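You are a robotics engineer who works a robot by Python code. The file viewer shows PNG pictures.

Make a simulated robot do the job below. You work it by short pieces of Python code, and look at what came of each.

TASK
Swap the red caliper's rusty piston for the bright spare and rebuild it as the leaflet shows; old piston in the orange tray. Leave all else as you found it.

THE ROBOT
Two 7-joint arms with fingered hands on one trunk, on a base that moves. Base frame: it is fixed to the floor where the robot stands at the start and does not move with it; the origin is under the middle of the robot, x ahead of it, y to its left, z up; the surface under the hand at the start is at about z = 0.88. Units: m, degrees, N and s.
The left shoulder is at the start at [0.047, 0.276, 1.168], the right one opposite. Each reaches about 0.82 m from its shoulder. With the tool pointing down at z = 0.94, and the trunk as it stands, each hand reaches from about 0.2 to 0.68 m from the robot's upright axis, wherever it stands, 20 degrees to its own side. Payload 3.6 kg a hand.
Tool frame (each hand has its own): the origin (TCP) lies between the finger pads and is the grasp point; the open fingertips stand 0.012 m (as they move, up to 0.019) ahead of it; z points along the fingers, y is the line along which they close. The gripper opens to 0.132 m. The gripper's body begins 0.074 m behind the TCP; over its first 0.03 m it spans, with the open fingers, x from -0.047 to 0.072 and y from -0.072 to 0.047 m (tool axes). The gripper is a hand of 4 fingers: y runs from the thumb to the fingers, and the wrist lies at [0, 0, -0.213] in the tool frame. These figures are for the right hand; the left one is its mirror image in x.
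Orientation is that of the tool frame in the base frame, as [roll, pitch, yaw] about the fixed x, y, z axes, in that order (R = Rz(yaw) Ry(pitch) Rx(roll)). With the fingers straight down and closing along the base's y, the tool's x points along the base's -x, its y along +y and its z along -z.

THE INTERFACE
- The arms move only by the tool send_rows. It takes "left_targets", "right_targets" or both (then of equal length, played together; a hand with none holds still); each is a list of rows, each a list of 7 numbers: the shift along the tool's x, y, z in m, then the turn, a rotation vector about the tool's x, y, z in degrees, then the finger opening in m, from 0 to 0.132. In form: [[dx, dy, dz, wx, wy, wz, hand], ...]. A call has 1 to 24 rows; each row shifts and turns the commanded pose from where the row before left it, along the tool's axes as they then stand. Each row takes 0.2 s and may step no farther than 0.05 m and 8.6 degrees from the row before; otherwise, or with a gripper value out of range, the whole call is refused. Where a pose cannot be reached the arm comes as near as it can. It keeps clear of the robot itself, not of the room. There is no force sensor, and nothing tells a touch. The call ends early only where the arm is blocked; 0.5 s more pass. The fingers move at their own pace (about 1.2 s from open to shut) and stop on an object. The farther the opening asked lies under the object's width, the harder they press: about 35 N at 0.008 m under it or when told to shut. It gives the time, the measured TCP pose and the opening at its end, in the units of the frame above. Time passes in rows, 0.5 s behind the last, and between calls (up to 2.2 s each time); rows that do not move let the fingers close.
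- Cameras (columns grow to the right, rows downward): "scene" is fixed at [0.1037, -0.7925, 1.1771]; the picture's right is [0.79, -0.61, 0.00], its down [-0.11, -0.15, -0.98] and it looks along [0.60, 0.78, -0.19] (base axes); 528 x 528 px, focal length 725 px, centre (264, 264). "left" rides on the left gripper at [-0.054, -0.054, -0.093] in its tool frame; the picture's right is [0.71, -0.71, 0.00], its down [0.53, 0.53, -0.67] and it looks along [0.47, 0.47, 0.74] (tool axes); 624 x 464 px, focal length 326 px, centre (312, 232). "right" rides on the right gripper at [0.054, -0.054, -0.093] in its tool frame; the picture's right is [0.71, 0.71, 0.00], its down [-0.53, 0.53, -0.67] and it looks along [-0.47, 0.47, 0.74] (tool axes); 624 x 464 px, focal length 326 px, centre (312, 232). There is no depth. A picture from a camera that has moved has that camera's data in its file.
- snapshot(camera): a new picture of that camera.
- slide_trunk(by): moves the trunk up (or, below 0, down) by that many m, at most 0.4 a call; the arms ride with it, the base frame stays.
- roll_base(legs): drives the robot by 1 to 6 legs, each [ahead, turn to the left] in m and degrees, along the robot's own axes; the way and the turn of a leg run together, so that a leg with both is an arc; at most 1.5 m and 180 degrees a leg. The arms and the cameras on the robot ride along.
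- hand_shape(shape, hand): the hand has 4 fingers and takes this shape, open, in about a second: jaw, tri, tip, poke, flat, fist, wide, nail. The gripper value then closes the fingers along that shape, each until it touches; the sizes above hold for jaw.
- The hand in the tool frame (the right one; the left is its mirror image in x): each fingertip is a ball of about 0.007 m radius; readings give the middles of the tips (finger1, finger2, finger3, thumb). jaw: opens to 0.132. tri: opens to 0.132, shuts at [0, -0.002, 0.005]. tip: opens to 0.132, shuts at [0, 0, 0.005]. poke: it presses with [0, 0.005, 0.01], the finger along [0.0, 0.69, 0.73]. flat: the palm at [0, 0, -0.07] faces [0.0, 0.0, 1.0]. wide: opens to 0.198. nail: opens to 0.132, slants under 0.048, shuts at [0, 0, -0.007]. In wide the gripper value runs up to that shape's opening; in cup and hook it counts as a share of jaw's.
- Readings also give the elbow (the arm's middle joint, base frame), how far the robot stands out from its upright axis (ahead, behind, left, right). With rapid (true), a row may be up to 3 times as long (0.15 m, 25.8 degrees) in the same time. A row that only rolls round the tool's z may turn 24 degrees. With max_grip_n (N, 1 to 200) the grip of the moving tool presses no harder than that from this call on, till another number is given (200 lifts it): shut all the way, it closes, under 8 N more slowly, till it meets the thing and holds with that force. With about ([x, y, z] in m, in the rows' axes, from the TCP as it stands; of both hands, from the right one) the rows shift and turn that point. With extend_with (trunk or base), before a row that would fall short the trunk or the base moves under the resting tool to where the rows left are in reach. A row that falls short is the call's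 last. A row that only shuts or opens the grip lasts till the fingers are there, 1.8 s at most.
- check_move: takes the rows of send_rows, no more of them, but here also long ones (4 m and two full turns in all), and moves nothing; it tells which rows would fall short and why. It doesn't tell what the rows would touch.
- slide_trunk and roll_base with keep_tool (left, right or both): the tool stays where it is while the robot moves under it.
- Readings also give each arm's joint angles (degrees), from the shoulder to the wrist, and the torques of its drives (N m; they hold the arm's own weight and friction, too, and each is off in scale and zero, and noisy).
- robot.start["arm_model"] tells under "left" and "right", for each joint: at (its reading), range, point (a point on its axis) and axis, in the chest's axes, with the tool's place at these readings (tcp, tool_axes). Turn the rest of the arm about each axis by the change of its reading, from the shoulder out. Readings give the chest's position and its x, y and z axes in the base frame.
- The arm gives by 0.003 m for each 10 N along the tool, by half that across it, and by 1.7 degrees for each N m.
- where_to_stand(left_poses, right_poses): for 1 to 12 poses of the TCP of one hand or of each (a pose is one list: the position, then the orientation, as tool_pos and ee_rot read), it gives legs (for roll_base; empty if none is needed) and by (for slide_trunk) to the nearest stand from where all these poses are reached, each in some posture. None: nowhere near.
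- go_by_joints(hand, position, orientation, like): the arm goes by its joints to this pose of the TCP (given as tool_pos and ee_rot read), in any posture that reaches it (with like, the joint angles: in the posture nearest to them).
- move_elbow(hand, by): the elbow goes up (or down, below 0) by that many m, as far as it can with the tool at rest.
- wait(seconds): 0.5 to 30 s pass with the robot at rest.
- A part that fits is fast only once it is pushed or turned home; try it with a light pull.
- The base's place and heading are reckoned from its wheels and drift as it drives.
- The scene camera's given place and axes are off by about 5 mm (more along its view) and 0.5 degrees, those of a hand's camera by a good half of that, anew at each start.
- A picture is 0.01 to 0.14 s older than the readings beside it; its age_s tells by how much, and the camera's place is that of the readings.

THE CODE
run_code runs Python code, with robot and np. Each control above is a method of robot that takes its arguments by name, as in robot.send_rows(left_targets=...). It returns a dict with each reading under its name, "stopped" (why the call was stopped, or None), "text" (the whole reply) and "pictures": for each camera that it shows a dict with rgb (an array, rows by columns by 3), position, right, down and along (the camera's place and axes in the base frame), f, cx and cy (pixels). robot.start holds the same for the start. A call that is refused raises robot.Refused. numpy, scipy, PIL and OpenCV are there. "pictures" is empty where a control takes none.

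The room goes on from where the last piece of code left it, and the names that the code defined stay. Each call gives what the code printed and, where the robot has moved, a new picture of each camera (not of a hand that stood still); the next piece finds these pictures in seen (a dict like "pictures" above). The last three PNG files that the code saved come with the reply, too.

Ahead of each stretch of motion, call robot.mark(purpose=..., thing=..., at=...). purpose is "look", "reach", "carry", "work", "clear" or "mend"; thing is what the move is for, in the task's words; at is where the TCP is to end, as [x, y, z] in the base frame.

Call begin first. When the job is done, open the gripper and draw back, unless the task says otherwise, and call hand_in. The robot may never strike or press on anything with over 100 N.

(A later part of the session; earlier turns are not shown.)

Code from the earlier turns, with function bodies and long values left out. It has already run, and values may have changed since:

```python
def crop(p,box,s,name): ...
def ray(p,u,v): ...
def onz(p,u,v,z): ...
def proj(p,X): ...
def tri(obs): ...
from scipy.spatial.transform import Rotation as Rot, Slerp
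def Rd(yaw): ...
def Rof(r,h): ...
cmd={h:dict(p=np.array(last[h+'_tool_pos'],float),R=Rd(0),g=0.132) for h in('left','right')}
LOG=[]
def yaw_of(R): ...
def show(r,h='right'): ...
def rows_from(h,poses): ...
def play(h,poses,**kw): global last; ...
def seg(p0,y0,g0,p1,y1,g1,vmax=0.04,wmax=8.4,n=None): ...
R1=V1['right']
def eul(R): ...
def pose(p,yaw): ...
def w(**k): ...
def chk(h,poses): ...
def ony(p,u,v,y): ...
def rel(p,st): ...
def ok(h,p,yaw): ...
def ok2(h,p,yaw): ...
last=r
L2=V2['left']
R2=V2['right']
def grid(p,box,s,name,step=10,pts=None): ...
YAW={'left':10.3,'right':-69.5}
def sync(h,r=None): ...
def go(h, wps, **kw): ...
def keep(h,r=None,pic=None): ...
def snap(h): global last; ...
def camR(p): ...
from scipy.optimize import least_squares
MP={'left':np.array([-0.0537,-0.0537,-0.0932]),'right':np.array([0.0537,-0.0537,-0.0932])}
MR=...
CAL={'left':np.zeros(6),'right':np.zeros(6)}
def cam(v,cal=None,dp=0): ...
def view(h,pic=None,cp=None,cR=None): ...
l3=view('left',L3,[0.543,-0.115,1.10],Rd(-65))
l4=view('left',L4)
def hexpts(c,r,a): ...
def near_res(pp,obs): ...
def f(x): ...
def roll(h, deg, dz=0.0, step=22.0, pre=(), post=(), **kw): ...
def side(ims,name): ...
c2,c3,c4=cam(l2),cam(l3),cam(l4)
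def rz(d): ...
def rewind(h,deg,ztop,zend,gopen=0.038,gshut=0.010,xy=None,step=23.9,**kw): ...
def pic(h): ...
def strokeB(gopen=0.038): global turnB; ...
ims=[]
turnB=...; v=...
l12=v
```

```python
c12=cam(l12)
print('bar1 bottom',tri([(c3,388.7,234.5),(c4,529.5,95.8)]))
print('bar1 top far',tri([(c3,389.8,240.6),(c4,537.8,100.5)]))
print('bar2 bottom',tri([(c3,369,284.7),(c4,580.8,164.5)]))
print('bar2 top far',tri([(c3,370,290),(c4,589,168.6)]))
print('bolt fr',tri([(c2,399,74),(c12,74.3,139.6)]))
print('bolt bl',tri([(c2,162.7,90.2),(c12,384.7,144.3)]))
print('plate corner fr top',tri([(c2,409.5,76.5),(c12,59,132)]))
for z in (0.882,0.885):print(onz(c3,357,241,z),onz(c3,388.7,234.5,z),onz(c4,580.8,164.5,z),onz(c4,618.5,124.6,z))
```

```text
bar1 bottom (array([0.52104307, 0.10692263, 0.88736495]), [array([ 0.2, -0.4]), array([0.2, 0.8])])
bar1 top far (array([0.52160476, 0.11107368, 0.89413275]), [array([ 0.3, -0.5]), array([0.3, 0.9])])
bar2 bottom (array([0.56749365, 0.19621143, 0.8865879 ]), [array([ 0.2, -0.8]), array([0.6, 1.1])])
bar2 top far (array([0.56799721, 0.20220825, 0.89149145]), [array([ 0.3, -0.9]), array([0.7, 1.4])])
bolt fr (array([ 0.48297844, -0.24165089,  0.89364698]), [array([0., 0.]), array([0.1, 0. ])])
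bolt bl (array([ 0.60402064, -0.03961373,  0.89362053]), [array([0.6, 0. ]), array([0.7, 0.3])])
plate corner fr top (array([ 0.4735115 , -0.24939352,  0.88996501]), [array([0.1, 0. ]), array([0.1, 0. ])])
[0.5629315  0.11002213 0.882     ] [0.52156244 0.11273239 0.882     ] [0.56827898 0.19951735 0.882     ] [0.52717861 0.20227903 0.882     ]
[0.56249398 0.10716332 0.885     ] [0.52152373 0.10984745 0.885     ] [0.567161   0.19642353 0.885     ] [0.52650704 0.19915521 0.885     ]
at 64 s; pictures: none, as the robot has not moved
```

```python
ZT=0.8855
PB=np.array([0.43,-0.05,ZT+0.012])
robot.mark(purpose='carry',thing='far nut of the caliper',at=list(PB))
r=go('left',[([0.5417,-0.0673,1.048],None,None,0.007)])
l13=view('left',pic('left'));s13=pic('scene')
r=go('left',[([0.50,-0.06,1.052],None,None),([0.45,-0.053,1.03],None,None),([0.432,-0.05,0.98],None,None),(PB+[0,0,0.012],None,None,0.03),(PB+[0,0,0.002],None,None,0.005)])
l14=view('left',pic('left'))
side([grid(l13,(270,130,365,260),5,None),grid(s13,(155,215,205,290),8,None),grid(l14,(270,130,365,260),5,None)],'a.png')
```

```text
t 66.0 stop None | pos [ 0.5408 -0.0668  1.048 ] yaw -165.2 err mm [-0.9  0.5  0. ] rot [ 0.19  0.05 -0.2 ] gap 0.0254
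   q [72.0, 39.5, -56.9, 95.3, -98.9, 100.7, 161.3] tau [15.12, 3.95, 5.6, 2.62, -0.05, -0.09, 0.05]
picture pose - cmd: mm [-2.4  0.3  0.1] deg [ 0.12 -0.06 -0.2 ]
t 68.5 stop None | pos [ 0.428 -0.05   0.898] yaw -165.2 err mm [-2.   0.  -1.5] rot [ 0.19  0.05 -0.2 ] gap 0.0254
   q [45.2, 43.3, -58.1, 115.9, -119.2, 95.8, 167.3] tau [11.97, 2.88, 4.66, 4.18, -0.01, -0.03, 0.07]
picture pose - cmd: mm [-2.   2.5 -1.8] deg [ 0.17 -0.05 -0.14]
at 69 s; pictures: scene, left, a.png
```

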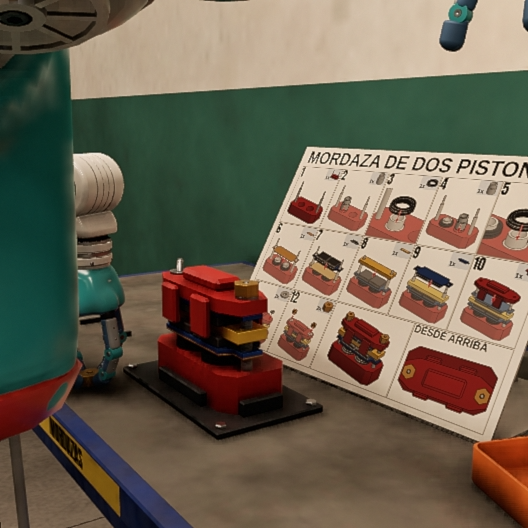

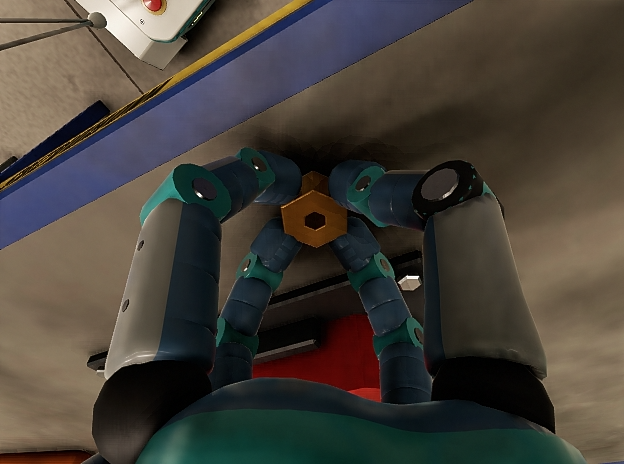

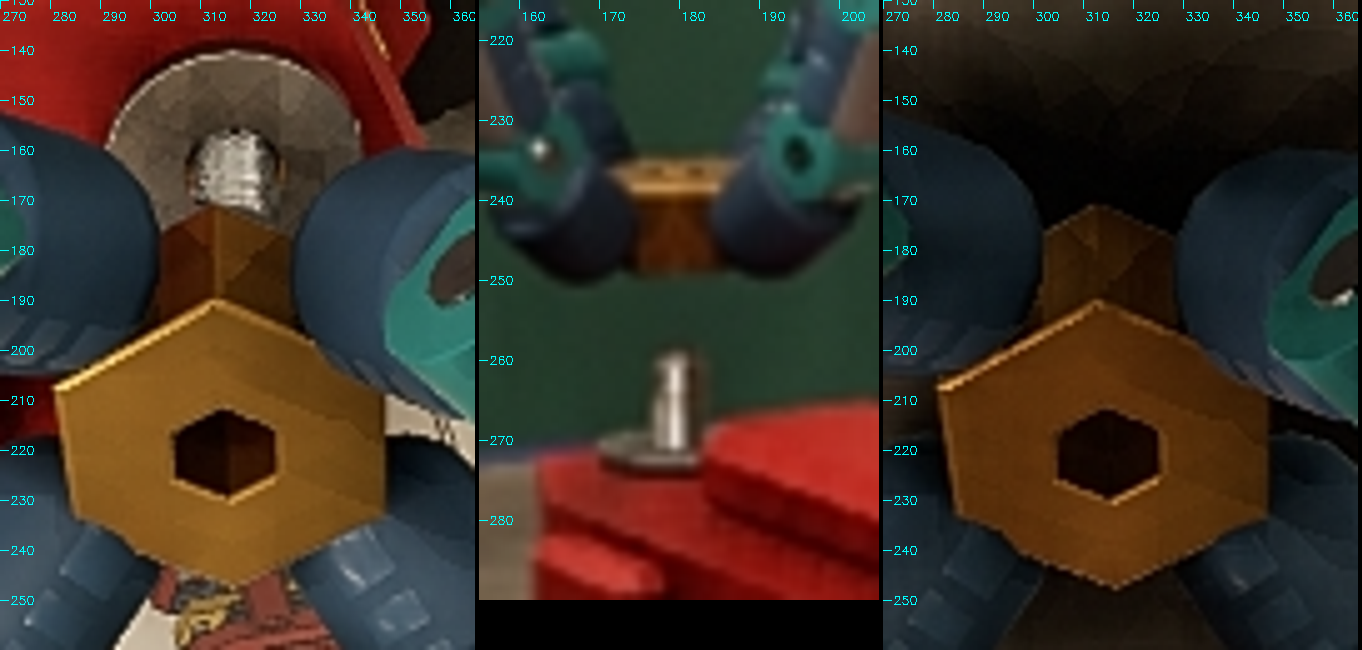

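```python
r=go('left',[(PB+[0,0,-0.0005],None,None,0.002)])
l15=view('left',pic('left'))
robot.mark(purpose='clear',thing='far nut of the caliper',at=[0.45,0.08,1.05])
r=go('left',[(None,None,0.042),(PB+[0,0,0.03],None,None,0.015)])
l16=view('left',pic('left'))
side([grid(l15,(270,130,365,260),5,None),grid(l16,(270,130,365,260),5,None)],'a.png')
```

```text
t 69.5 stop None | pos [ 0.4297 -0.0495  0.8955] yaw -165.2 err mm [-0.3  0.5 -1.5] rot [ 0.19  0.05 -0.2 ] gap 0.0254
   q [44.9, 43.2, -58.3, 115.8, -119.6, 95.6, 167.3] tau [11.25, 3.59, 5.31, 4.36, 0.06, -0.02, 0.06]
picture pose - cmd: mm [-1.7  1.3 -0.6] deg [ 0.07 -0.03 -0.1 ]
t 71.6 stop None | pos [ 0.428  -0.0494  0.9269] yaw -165.2 err mm [-2.   0.6 -0.6] rot [ 0.1   0.03 -0.2 ] gap 0.0434
   q [47.2, 44.1, -55.7, 118.6, -115.9, 98.9, 169.0] tau [12.26, 3.09, 5.09, 3.61, 0.12, 0.05, 0.07]
picture pose - cmd: mm [-2.8  1.6  0. ] deg [ 0.04 -0.14 -0.14]
at 72 s; pictures: scene, left, a.png
```

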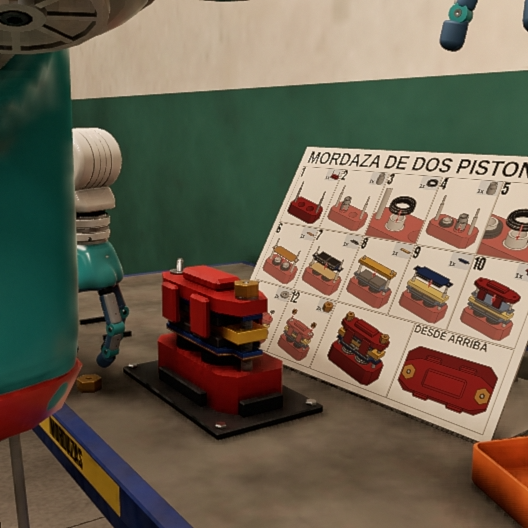

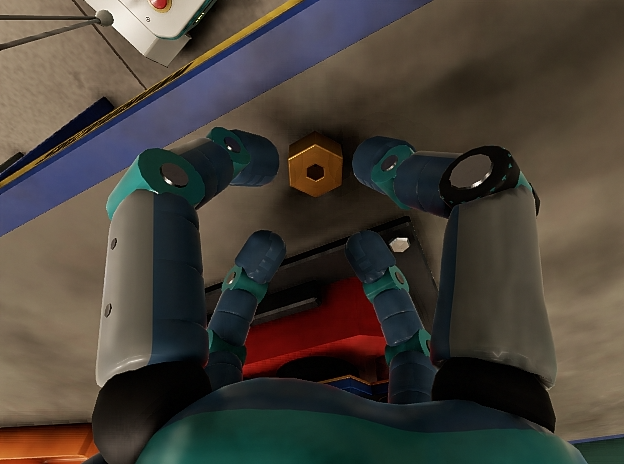

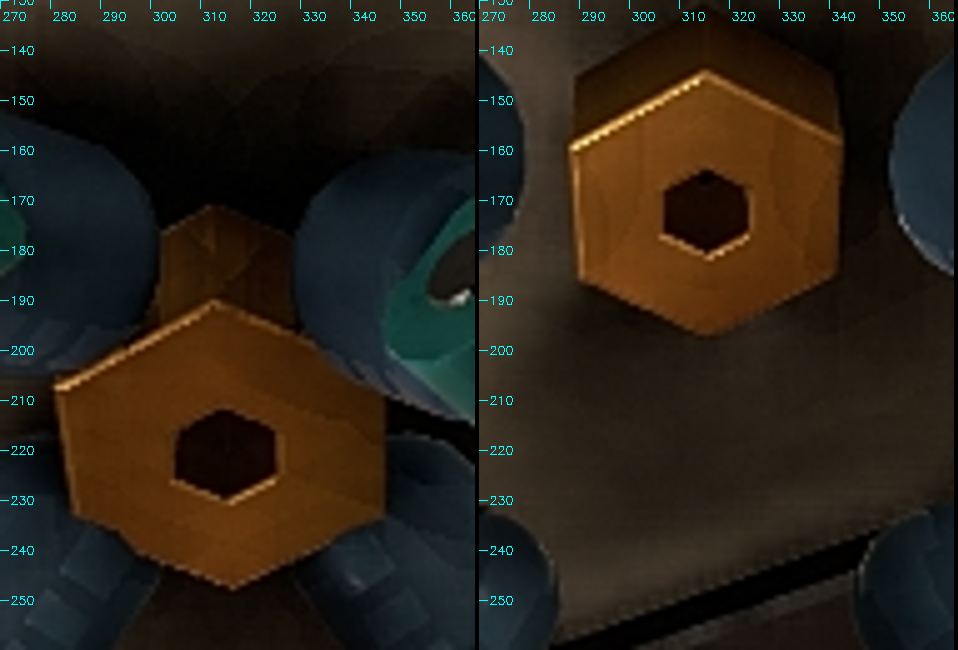

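```python
def plan(h,wps):
    p,y,g=cmd[h]['p'],YAW[h],cmd[h]['g'];poses=[]
    for w_ in wps:
        q=p if w_[0] is None else np.array(w_[0],float);yy=y if w_[1] is None else w_[1];gg=g if w_[2] is None else w_[2]
        poses+=seg(p,y,g,q,yy,gg,vmax=w_[3] if len(w_)>3 else 0.04,wmax=8.2);p,y,g=q,yy,gg
    return poses,y
def go(h,wps,**kw):
    poses,y=plan(h,wps);r=play(h,poses,**kw);YAW[h]=y;return r
def go2(lw,rw,ldelay=0,rdelay=0,**kw):
    global last
    PL,yl=plan('left',lw);PR,yr=plan('right',rw)
    hold=lambda h:(cmd[h]['p'],cmd[h]['R'],cmd[h]['g'])
    PL=[hold('left')]*ldelay+PL;PR=[hold('right')]*rdelay+PR
    n=max(len(PL),len(PR));PL+=[PL[-1]]*(n-len(PL));PR+=[PR[-1]]*(n-len(PR))
    for i in range(0,n,24):
        a,b=PL[i:i+24],PR[i:i+24]
        r=robot.send_rows(left_targets=rows_from('left',a),right_targets=rows_from('right',b),**kw)
        for h,c in(('left',a),('right',b)):cmd[h]=dict(p=np.array(c[-1][0],float),R=c[-1][1],g=c[-1][2])
        last=r;LOG.append(r)
        if r['stopped']:print('STOPPED',r['text']);break
    YAW['left'],YAW['right']=yl,yr
    show(r,'left');show(r,'right');return r
NA=np.array([0.5329,-0.2129,1.0216])
rw=[([0.535,-0.27,1.13],-135,0.08),(NA+[0,0,0.075],-153,0.06,0.03)]
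print(robot.check_move(right_targets=rows_from('right',plan('right',rw)[0]))['text'])
robot.mark(purpose='reach',thing='near nut of the caliper',at=list(NA+[0,0,0.075]))
r=go2([([0.435,-0.01,0.99],170,None),([0.46,0.10,1.06],86.6,0.08)],rw,rdelay=2)
r3=view('right',pic('right'))
grid(r3,(230,60,400,200),7,'a.png',pts=proj(cam(r3),hexpts(NA,0.0137,56.8)));
```

```text
every row is in reach
right fingertips at the last pose, as now bent (base frame): [[0.598, -0.181, 1.091], [0.566, -0.278, 1.091], [0.469, -0.247, 1.091], [0.5, -0.149, 1.091]]
t 75.0 stop None | pos [0.458  0.1011 1.0595] yaw 86.8 err mm [-2.   1.1 -0.5] rot [-0.31 -0.08  0.2 ] gap 0.0789
   q [56.5, 70.1, -45.3, 112.7, -91.6, 98.5, 39.1] tau [12.14, 5.6, 5.66, 2.3, 0.07, -0.02, 0.09]
t 75.0 stop None | pos [ 0.5343 -0.215   1.097 ] yaw -153.0 err mm [ 1.4 -2.1  0.4] rot [-0.05  0.31 -0.  ] gap 0.0589
   q [97.6, 25.3, -76.4, 84.5, 99.6, -88.3, 151.8] tau [15.53, 5.0, 6.16, -0.66, -0.02, 0.06, -0.03]
picture pose - cmd: mm [ 2.  -1.6  0.4] deg [-0.11  0.24  0.04]
at 75 s; pictures: scene, right, left, a.png
```

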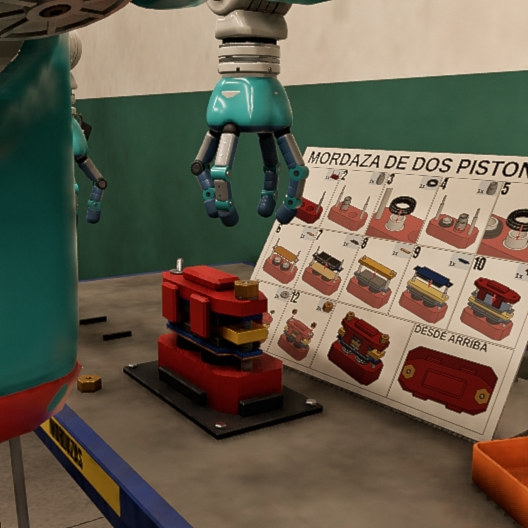

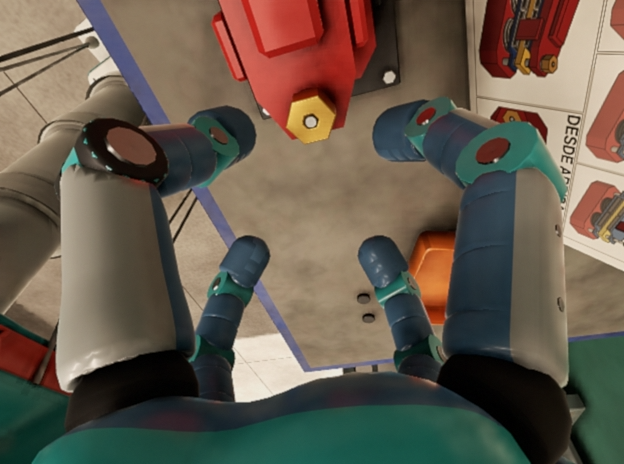

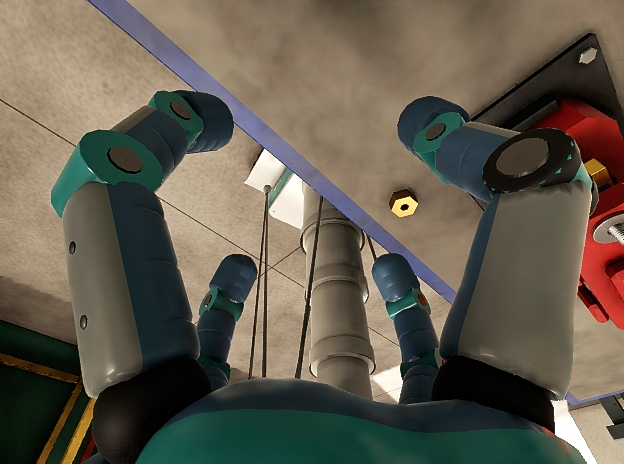

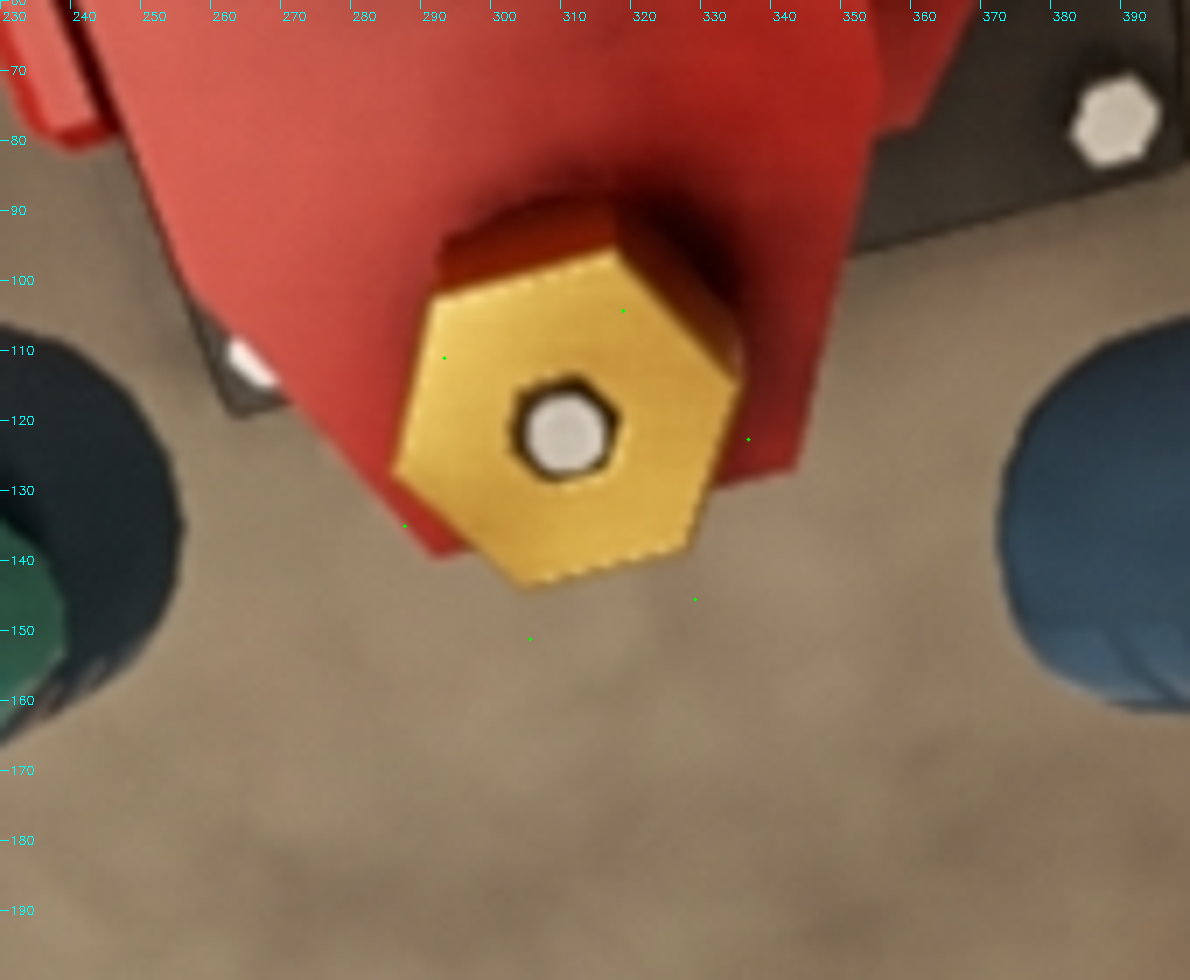

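```python
from scipy.ndimage import map_coordinates,gaussian_filter
l17=view('left',seen['left'])
def toolcam(h,c):
    Rc=MR[h]@Rot.from_rotvec(c[3:]).as_matrix()
    return dict(position=MP[h]+c[:3],right=Rc[:,0],down=Rc[:,1],along=Rc[:,2],f=325.9,cx=312.,cy=232.)
def samp(img,pts):
    pts=np.asarray(pts);return np.stack([map_coordinates(img[...,k],[pts[...,1]-.5,pts[...,0]-.5],order=1,mode='nearest') for k in range(3)],-1)
def tipedges(h,rgb,a,c,rad=0.007,win=7):
    tc=toolcam(h,c);img=gaussian_filter(rgb.astype(float),(0.7,0.7,0));out=[]
    for d in ([1,0],[0,1],[-1,0],[0,-1]):
        d=np.array([*d,0.]);C=d*a+[0,0,0.005]
        ang=np.radians(np.interp(a,[0.028,0.0365,0.073],[42,33,-12]))
        ax=-d*np.sin(ang)+np.array([0,0,np.cos(ang)])
        vv=C-tc['position'];vv/=np.linalg.norm(vv)
        e1=ax-vv*(ax@vv);e1/=np.linalg.norm(e1);e2=np.cross(vv,e1)
        for t in np.radians(np.arange(-60,61,10)):
            n=e1*np.cos(t)+e2*np.sin(t);p0=proj(tc,C+rad*n);dn=proj(tc,C+1.1*rad*n)-p0;dn/=np.linalg.norm(dn)
            ss=np.arange(-win,win+.01,0.25);I=samp(img,p0+ss[:,None]*dn)
            g=np.linalg.norm(np.gradient(I,axis=0),axis=1);i=np.argmax(g)
            if 0<i<len(ss)-1 and g[i]>2: out.append((C,p0+ss[i]*dn))
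    return out
def fittips(h,sets,c0):
    c=c0.copy();rad=0.007
    for it,win in enumerate((8,4,3)):
        E=[tipedges(h,rgb,a,c,rad,win) for rgb,a in sets]
        def f(x):
            tc=toolcam(h,x[:6]);res=list(x[:3]/0.003)+list(x[3:6]/0.005)
            for e in E:
                for C,q in e:
                    o,d=ray(tc,*q);res.append((np.linalg.norm(np.cross(C-o,d))-x[6])/0.0008)
            return res
        s_=least_squares(f,np.r_[c,rad],x_scale=0.001,loss='soft_l1');c,rad=s_.x[:6],s_.x[6]
    print(h,(c[:3]*1000).round(2),np.degrees(c[3:]).round(2),rad,np.std(s_.fun))
    return c,E
cl,EL=fittips('left',[(L2['rgb'],0.073),(l3['rgb'],0.062),(l4['rgb'],0.037),(l16['rgb'],0.028),(l17['rgb'],0.047)],np.zeros(6))
cr,ER=fittips('right',[(R2['rgb'],0.073),(R1['rgb'],0.073),(r3['rgb'],0.037)],np.zeros(6))
grid(r3,(180,80,450,300),4,'a.png',pts=np.array([q for C,q in ER[2]]))
grid(l4,(180,80,450,300),4,'b.png',pts=np.array([q for C,q in EL[2]]));
```

```text
picture pose - cmd: mm [-3.1  2.2 -1.7] deg [-0.32 -0.1   0.12]
left [-0.24  2.12  1.84] [ 0.34  0.19 -0.03] 0.007914342601306024 0.5030943841609176
right [-3.9   3.04  2.8 ] [ 0.29 -0.05 -0.03] 0.007972558698722536 0.3766491397142748
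at 75 s; pictures: a.png, b.png
```

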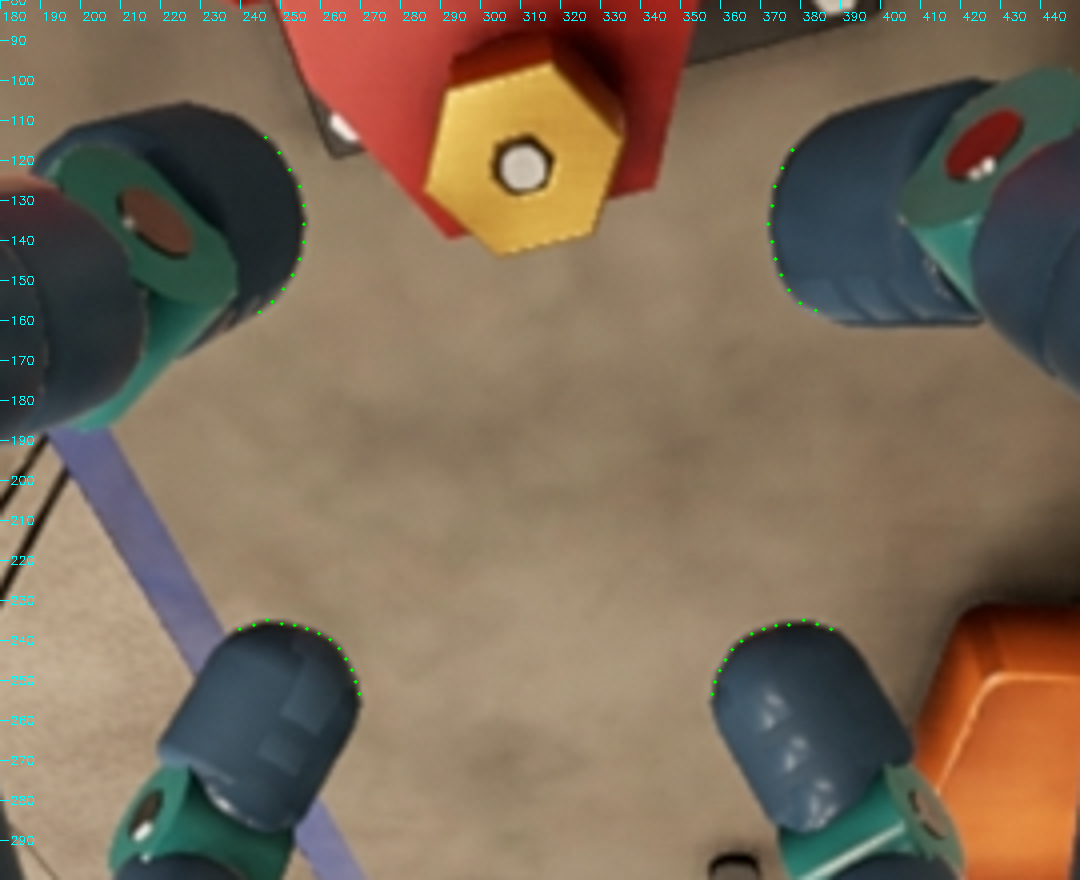

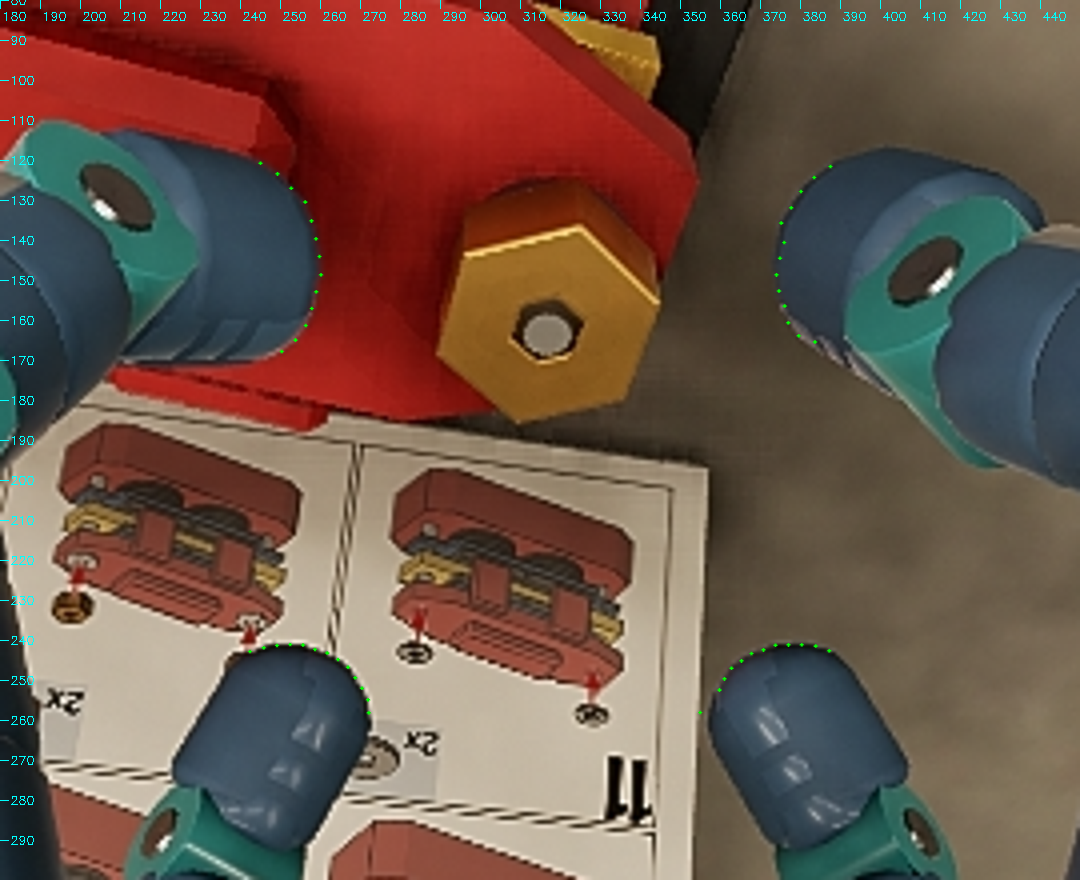

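```python
mir=np.array([-1,1,1,1,-1,-1.])
CAL['right']=cr-(cl-CAL['left'])*mir;print(CAL['right'])
def fithex(c,obs,x0,zfix=None,rad=0.0137):
    def f(x): return near_res(proj(c,hexpts([x[0],x[1],x[2] if zfix is None else zfix],rad,x[3])),obs)
    s_=least_squares(f,x0,x_scale=[.001,.001,.001,1]);return s_.x.round(4),np.abs(s_.fun).max().round(2)
oA3=[(291.7,102.5),(318,95.3),(335.7,115),(328.3,138.3),(304.5,144.2),(285.8,127.7)]
print(fithex(cam(r3),oA3,[*NA,57]),fithex(cam(r3),oA3,[*NA,57],1.0216))
print(onz(cam(r3),389.3,77.5,0.8936))
r=go('right',[([0.5325,-0.2118,1.048],None,0.046,0.02)])
r4=view('right',pic('right'))
side([grid(r4,(260,120,370,230),7,None),grid(pic('scene'),(210,235,285,310),7,None)],'a.png')
```

```text
[-0.00376592  0.00132729  0.0009666  -0.00046657  0.00320869  0.00020328]
(array([ 0.5314, -0.2114,  1.0214, 56.8095]), np.float64(0.35)) (array([ 0.5315, -0.2113,  1.0227, 56.8094]), np.float64(0.38))
[ 0.59028194 -0.24737416  0.8936    ]
t 76.1 stop None | pos [ 0.5324 -0.2137  1.0484] yaw -153.0 err mm [-0.1 -1.9  0.4] rot [-0.05  0.31 -0.  ] gap 0.0419
   q [93.3, 23.6, -79.0, 85.1, 95.4, -84.6, 152.7] tau [16.28, 4.08, 5.95, -0.21, -0.05, 0.08, 0.03]
picture pose - cmd: mm [ 0.9 -0.5  1.1] deg [-0.13  0.37 -0.01]
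at 76 s; pictures: scene, right, a.png
```

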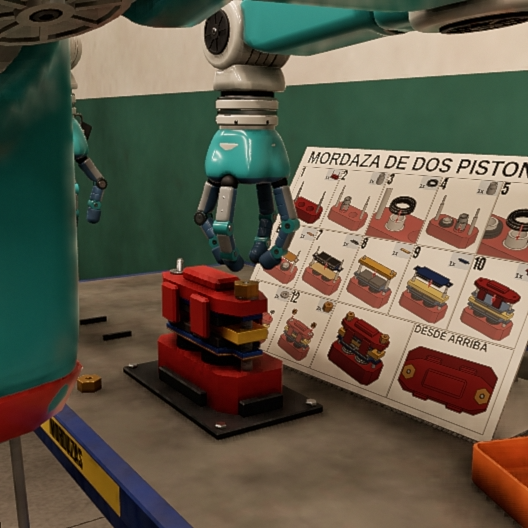

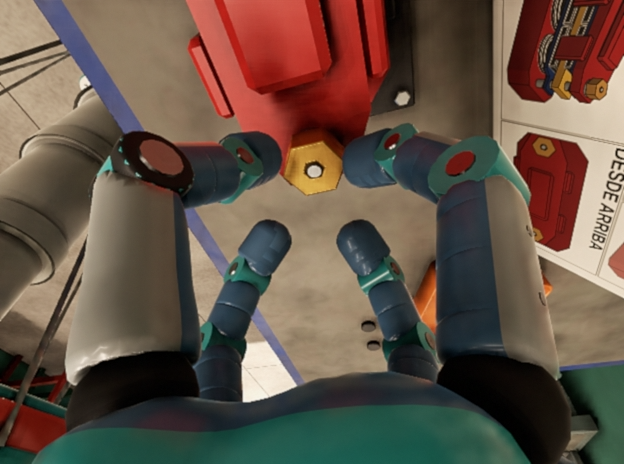

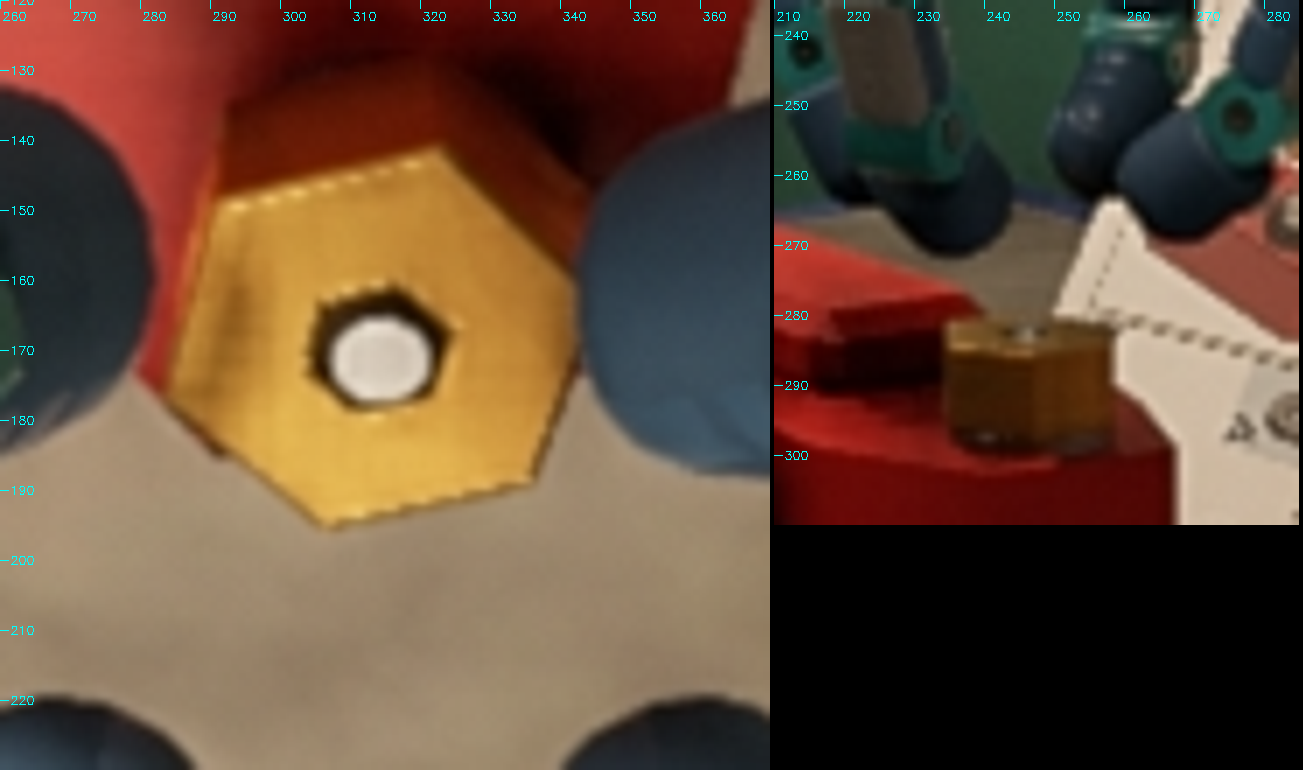

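```python
oA4=[(290.5,148.7),(322.7,140.7),(336.3,189),(306,195.7),(283.3,176.5)]
print(fithex(cam(r4),oA4,[*NA,57]));print(tri([(cam(r3),310.7,122),(cam(r4),314.3,171.3)]))
print(tri([(cam(r3),389.3,77.5),(cam(r4),401.7,97.5)]))
NAr=np.array([0.5319,-0.2118,1.0205])
robot.mark(purpose='reach',thing='near nut of the caliper',at=list(NAr))
r=go('right',[(NAr,None,0.040,0.009),(None,None,None),(None,None,0.010)],max_grip_n=22)
print(np.array(r['right_fingertips']))
r5=view('right',pic('right'))
robot.mark(purpose='work',thing='near nut of the caliper',at=list(NAr))
r=roll('right',40,step=10)
r6=view('right',pic('right'));print(np.array(r['right_fingertips']))
side([grid(v,(270,160,365,260),6,None) for v in (r5,r6)],'a.png')
```

```text
(array([ 0.5321, -0.2117,  1.0201, 57.0868]), np.float64(0.56))
(array([ 0.53143578, -0.2127795 ,  1.01932732]), [array([ 0.8, -0.1]), array([-1. ,  0.1])])
(array([ 0.59261924, -0.25305871,  0.87710765]), [array([ 0.3, -0.2]), array([-0.4,  0.3])])
t 78.9 stop None | pos [ 0.5324 -0.2129  1.019 ] yaw -152.9 err mm [ 0.5 -1.1 -1.5] rot [-0.    0.45  0.1 ] gap 0.0247
   q [90.7, 22.5, -80.7, 84.9, 92.8, -82.4, 153.0] tau [18.45, 4.35, 7.49, 0.12, 0.22, -0.19, 0.07]
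[[ 0.018   0.0002  0.0048]
 [ 0.0005  0.0159  0.004 ]
 [-0.0171 -0.0001  0.0039]
 [-0.0004 -0.0158  0.004 ]]
picture pose - cmd: mm [ 0.3 -0.7 -2.7] deg [-0.11  0.29  0.13]
t 80.1 stop None | pos [ 0.5324 -0.2131  1.019 ] yaw -112.8 err mm [ 0.5 -1.3 -1.5] rot [-0.28  0.12  0.2 ] gap 0.0252
   q [90.5, 22.2, -80.5, 84.7, 92.3, -82.9, 112.9] tau [18.96, 4.5, 8.7, -0.81, -0.49, 0.38, -0.03]
picture pose - cmd: mm [ 0.9 -2.2 -1.5] deg [-0.45  0.01  0.17]
[[ 0.0178  0.0004  0.0045]
 [ 0.0005  0.0159  0.004 ]
 [-0.0171 -0.0001  0.0039]
 [ 0.0005 -0.0152  0.0033]]
at 80 s; pictures: scene, right, a.png
```

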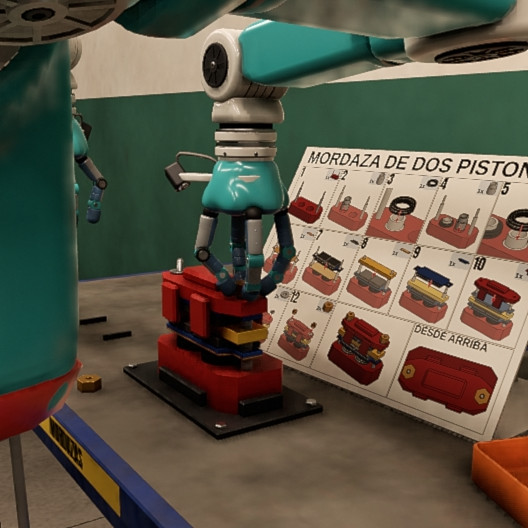

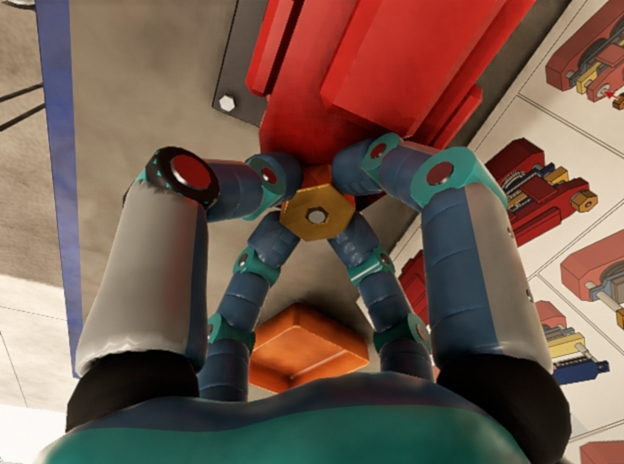

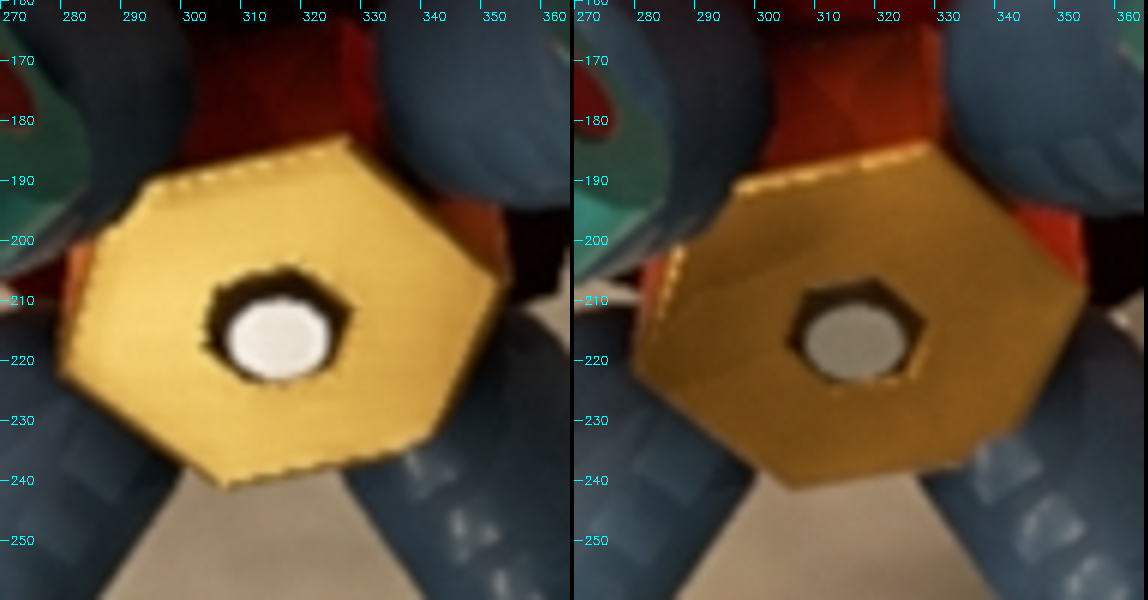

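```python
r=roll('right',275,dz=0.0005,step=23);turnA=315
RV=[view('right',pic('right'))]
for i in range(3):
    z=1.0200+turnA/360*0.00125
    r0=rewind('right',-330,max(z+0.003,1.028),z,max_grip_n=18)
    if r0['stopped']:break
    r=roll('right',330,dz=0.0011,step=23.6);turnA+=330
    RV.append(view('right',pic('right')));print('turn',turnA)
    if r['stopped']:break
side([grid(v,(280,170,355,250),4,None) for v in RV],'a.png')
```

```text
t 82.9 stop None | pos [ 0.5323 -0.2128  1.0196] yaw 162.4 err mm [ 0.4 -1.  -1.4] rot [-0.03  0.22  0.4 ] gap 0.0251
   q [89.5, 22.2, -78.8, 84.9, 91.2, -84.0, -162.3] tau [17.17, 4.9, 7.08, -0.01, 0.2, -0.53, -0.07]
picture pose - cmd: mm [ 0.7 -0.6 -1.5] deg [0.04 0.2  0.47]
t 88.8 stop None | pos [ 0.5313 -0.213   1.0214] yaw -167.8 err mm [-0.6 -1.2  0.3] rot [-0.12  0.08  0.2 ] gap 0.0207
   q [93.1, 22.7, -83.8, 84.8, 95.4, -79.9, 167.6] tau [16.41, 5.39, 5.68, -1.15, -0.37, -0.14, 0.01]
t 92.3 stop None | pos [ 0.5332 -0.2114  1.0222] yaw 162.4 err mm [1.3 0.4 0. ] rot [0.03 0.1  0.4 ] gap 0.0207
   q [90.0, 22.3, -78.9, 85.0, 91.7, -84.0, -162.1] tau [16.56, 4.59, 6.4, -0.65, -0.23, -0.39, -0.05]
picture pose - cmd: mm [-0.6 -0.9 -0.4] deg [-0.06  0.18  0.31]
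turn 645
t 97.9 stop None | pos [ 0.5329 -0.2132  1.0213] yaw -167.7 err mm [ 1.  -1.4 -0.9] rot [-0.2  -0.04  0.3 ] gap 0.0236
   q [94.4, 23.0, -85.2, 85.0, 96.6, -78.7, 167.4] tau [16.89, 4.03, 6.49, -0.86, -0.12, 0.08, -0.02]
t 101.2 stop None | pos [ 0.5333 -0.2128  1.0221] yaw 162.2 err mm [ 1.4 -1.  -1.2] rot [-0.16  0.16  0.2 ] gap 0.0248
   q [89.6, 22.1, -78.9, 84.6, 91.5, -84.2, -162.2] tau [17.78, 3.61, 7.53, -0.24, 0.22, -0.02, -0.05]
picture pose - cmd: mm [ 1.6 -1.1 -0.4] deg [-0.29  0.44  0.2 ]
turn 975
t 106.9 stop None | pos [ 0.533  -0.2124  1.0227] yaw -167.8 err mm [ 1.1 -0.6 -0.7] rot [ 0.02 -0.1   0.2 ] gap 0.0251
   q [95.0, 23.1, -85.6, 85.1, 97.2, -78.3, 167.4] tau [17.66, 4.26, 7.0, -0.67, 0.07, 0.09, 0.05]
t 110.1 stop None | pos [ 0.5316 -0.2127  1.0258] yaw 162.2 err mm [-0.3 -0.9  1.3] rot [-0.22 -0.03  0.2 ] gap 0.0252
   q [90.0, 22.4, -78.5, 85.0, 91.6, -84.6, -162.1] tau [18.04, 4.58, 8.18, 0.29, -0.09, 0.21, -0.07]
picture pose - cmd: mm [ 2.1 -2.3 -0.8] deg [-0.26  0.22  0.21]
turn 1305
at 110 s; pictures: scene, right, a.png
```

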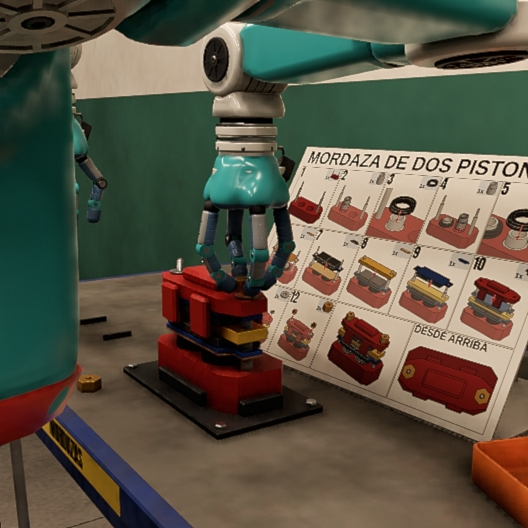

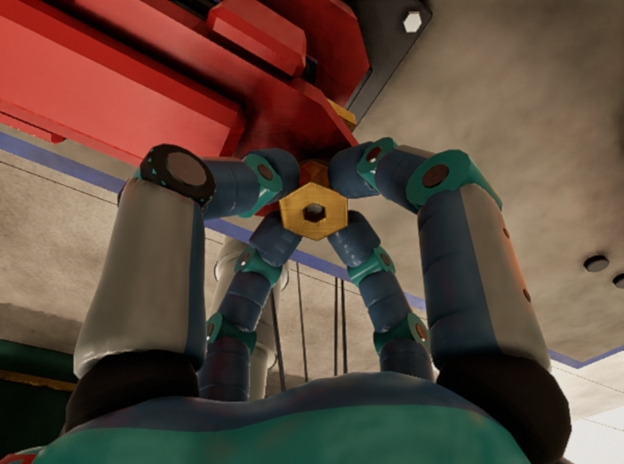

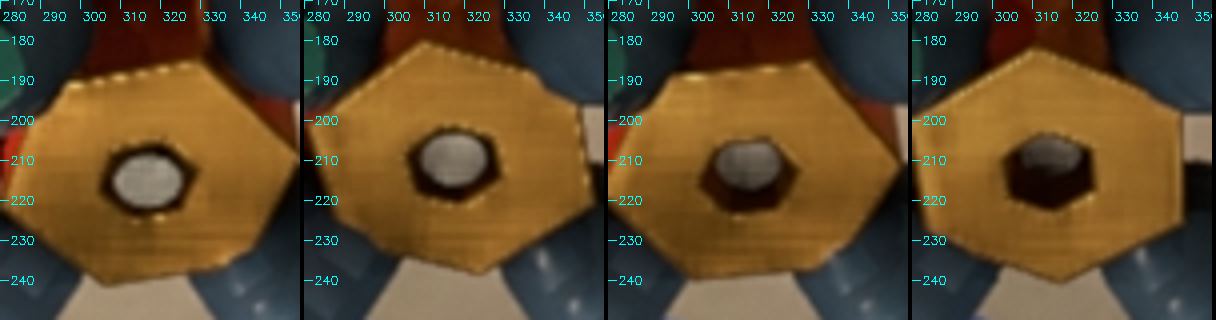

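```python
z=1.0200+turnA/360*0.00125
r0=rewind('right',-330,max(z+0.003,1.028),z)
r=roll('right',330,dz=0.004,step=23.6);turnA+=330
v=view('right',pic('right'));RV.append(v)
side([grid(v,(270,145,365,260),5,None),grid(pic('scene'),(215,250,280,310),9,None)],'a.png')
```

```text
t 116.0 stop None | pos [ 0.5319 -0.2129  1.0262] yaw -167.6 err mm [ 0.  -1.1  1.7] rot [-0.12  0.08  0.4 ] gap 0.0249
   q [96.1, 23.2, -87.0, 85.0, 98.6, -77.3, 167.0] tau [17.11, 4.36, 6.57, -1.06, 0.06, -0.14, -0.01]
t 120.0 stop None | pos [ 0.5326 -0.2136  1.0288] yaw 162.1 err mm [ 0.7 -1.8  0.3] rot [-0.13  0.25  0.1 ] gap 0.0254
   q [90.0, 22.4, -78.3, 84.9, 91.8, -84.8, -162.0] tau [16.07, 2.93, 5.62, 0.26, 0.2, 0.02, 0.03]
picture pose - cmd: mm [ 1.6 -1.2 -1.1] deg [-0.25  0.36  0.06]
at 120 s; pictures: scene, right, a.png
```

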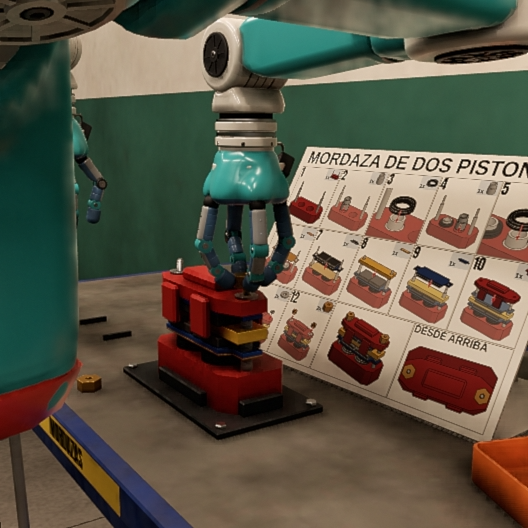

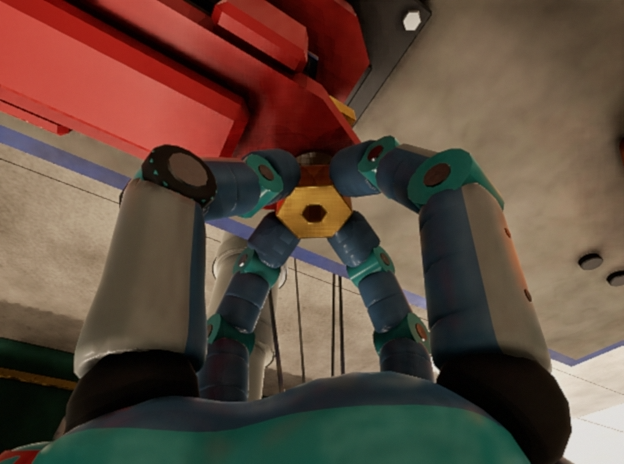

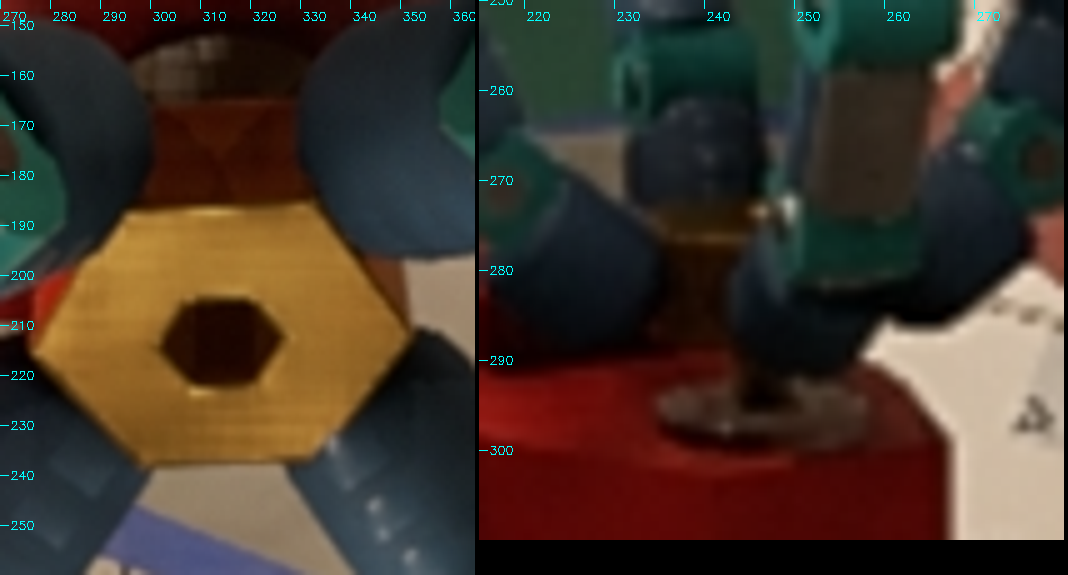

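```python
PA=np.array([0.53,-0.355,ZT-0.001+0.012])
robot.mark(purpose='carry',thing='near nut of the caliper',at=list(PA))
r=go('right',[([0.5319,-0.2118,1.047],None,None,0.007)])
r7=view('right',pic('right'));s7=pic('scene')
r=go('right',[([0.531,-0.27,1.052],146,None),([0.53,-0.335,1.02],120,None),([0.53,-0.355,0.96],100,None),(PA+[0,0,0.012],86.6,None,0.03),(PA+[0,0,0.002],None,None,0.005)])
r8=view('right',pic('right'))
side([grid(r7,(270,120,365,250),5,None),grid(s7,(220,235,275,305),8,None)],'a.png')
grid(pic('scene'),(300,380,420,490),7,'b.png');
```

```text
t 121.1 stop None | pos [ 0.5317 -0.2132  1.0471] yaw 162.1 err mm [-0.2 -1.4  0.1] rot [-0.13  0.25  0.1 ] gap 0.0255
   q [91.4, 23.1, -76.9, 85.3, 93.2, -86.5, -162.0] tau [16.57, 3.69, 6.08, -0.4, -0.08, 0.06, -0.03]
picture pose - cmd: mm [-1.2 -1.4  0.5] deg [-0.27  0.36  0.02]
t 124.2 stop None | pos [ 0.5311 -0.3551  0.8996] yaw 87.1 err mm [ 1.1 -0.1  1.1] rot [0.21 0.19 0.5 ] gap 0.0256
   q [72.6, 41.4, -86.2, 103.6, 76.9, -73.3, -88.5] tau [15.02, 4.03, 5.84, 1.18, -0.05, -0.04, -0.03]
picture pose - cmd: mm [ 0.4 -0.8  1.1] deg [0.2  0.21 0.48]
at 124 s; pictures: scene, right, a.png, b.png
```

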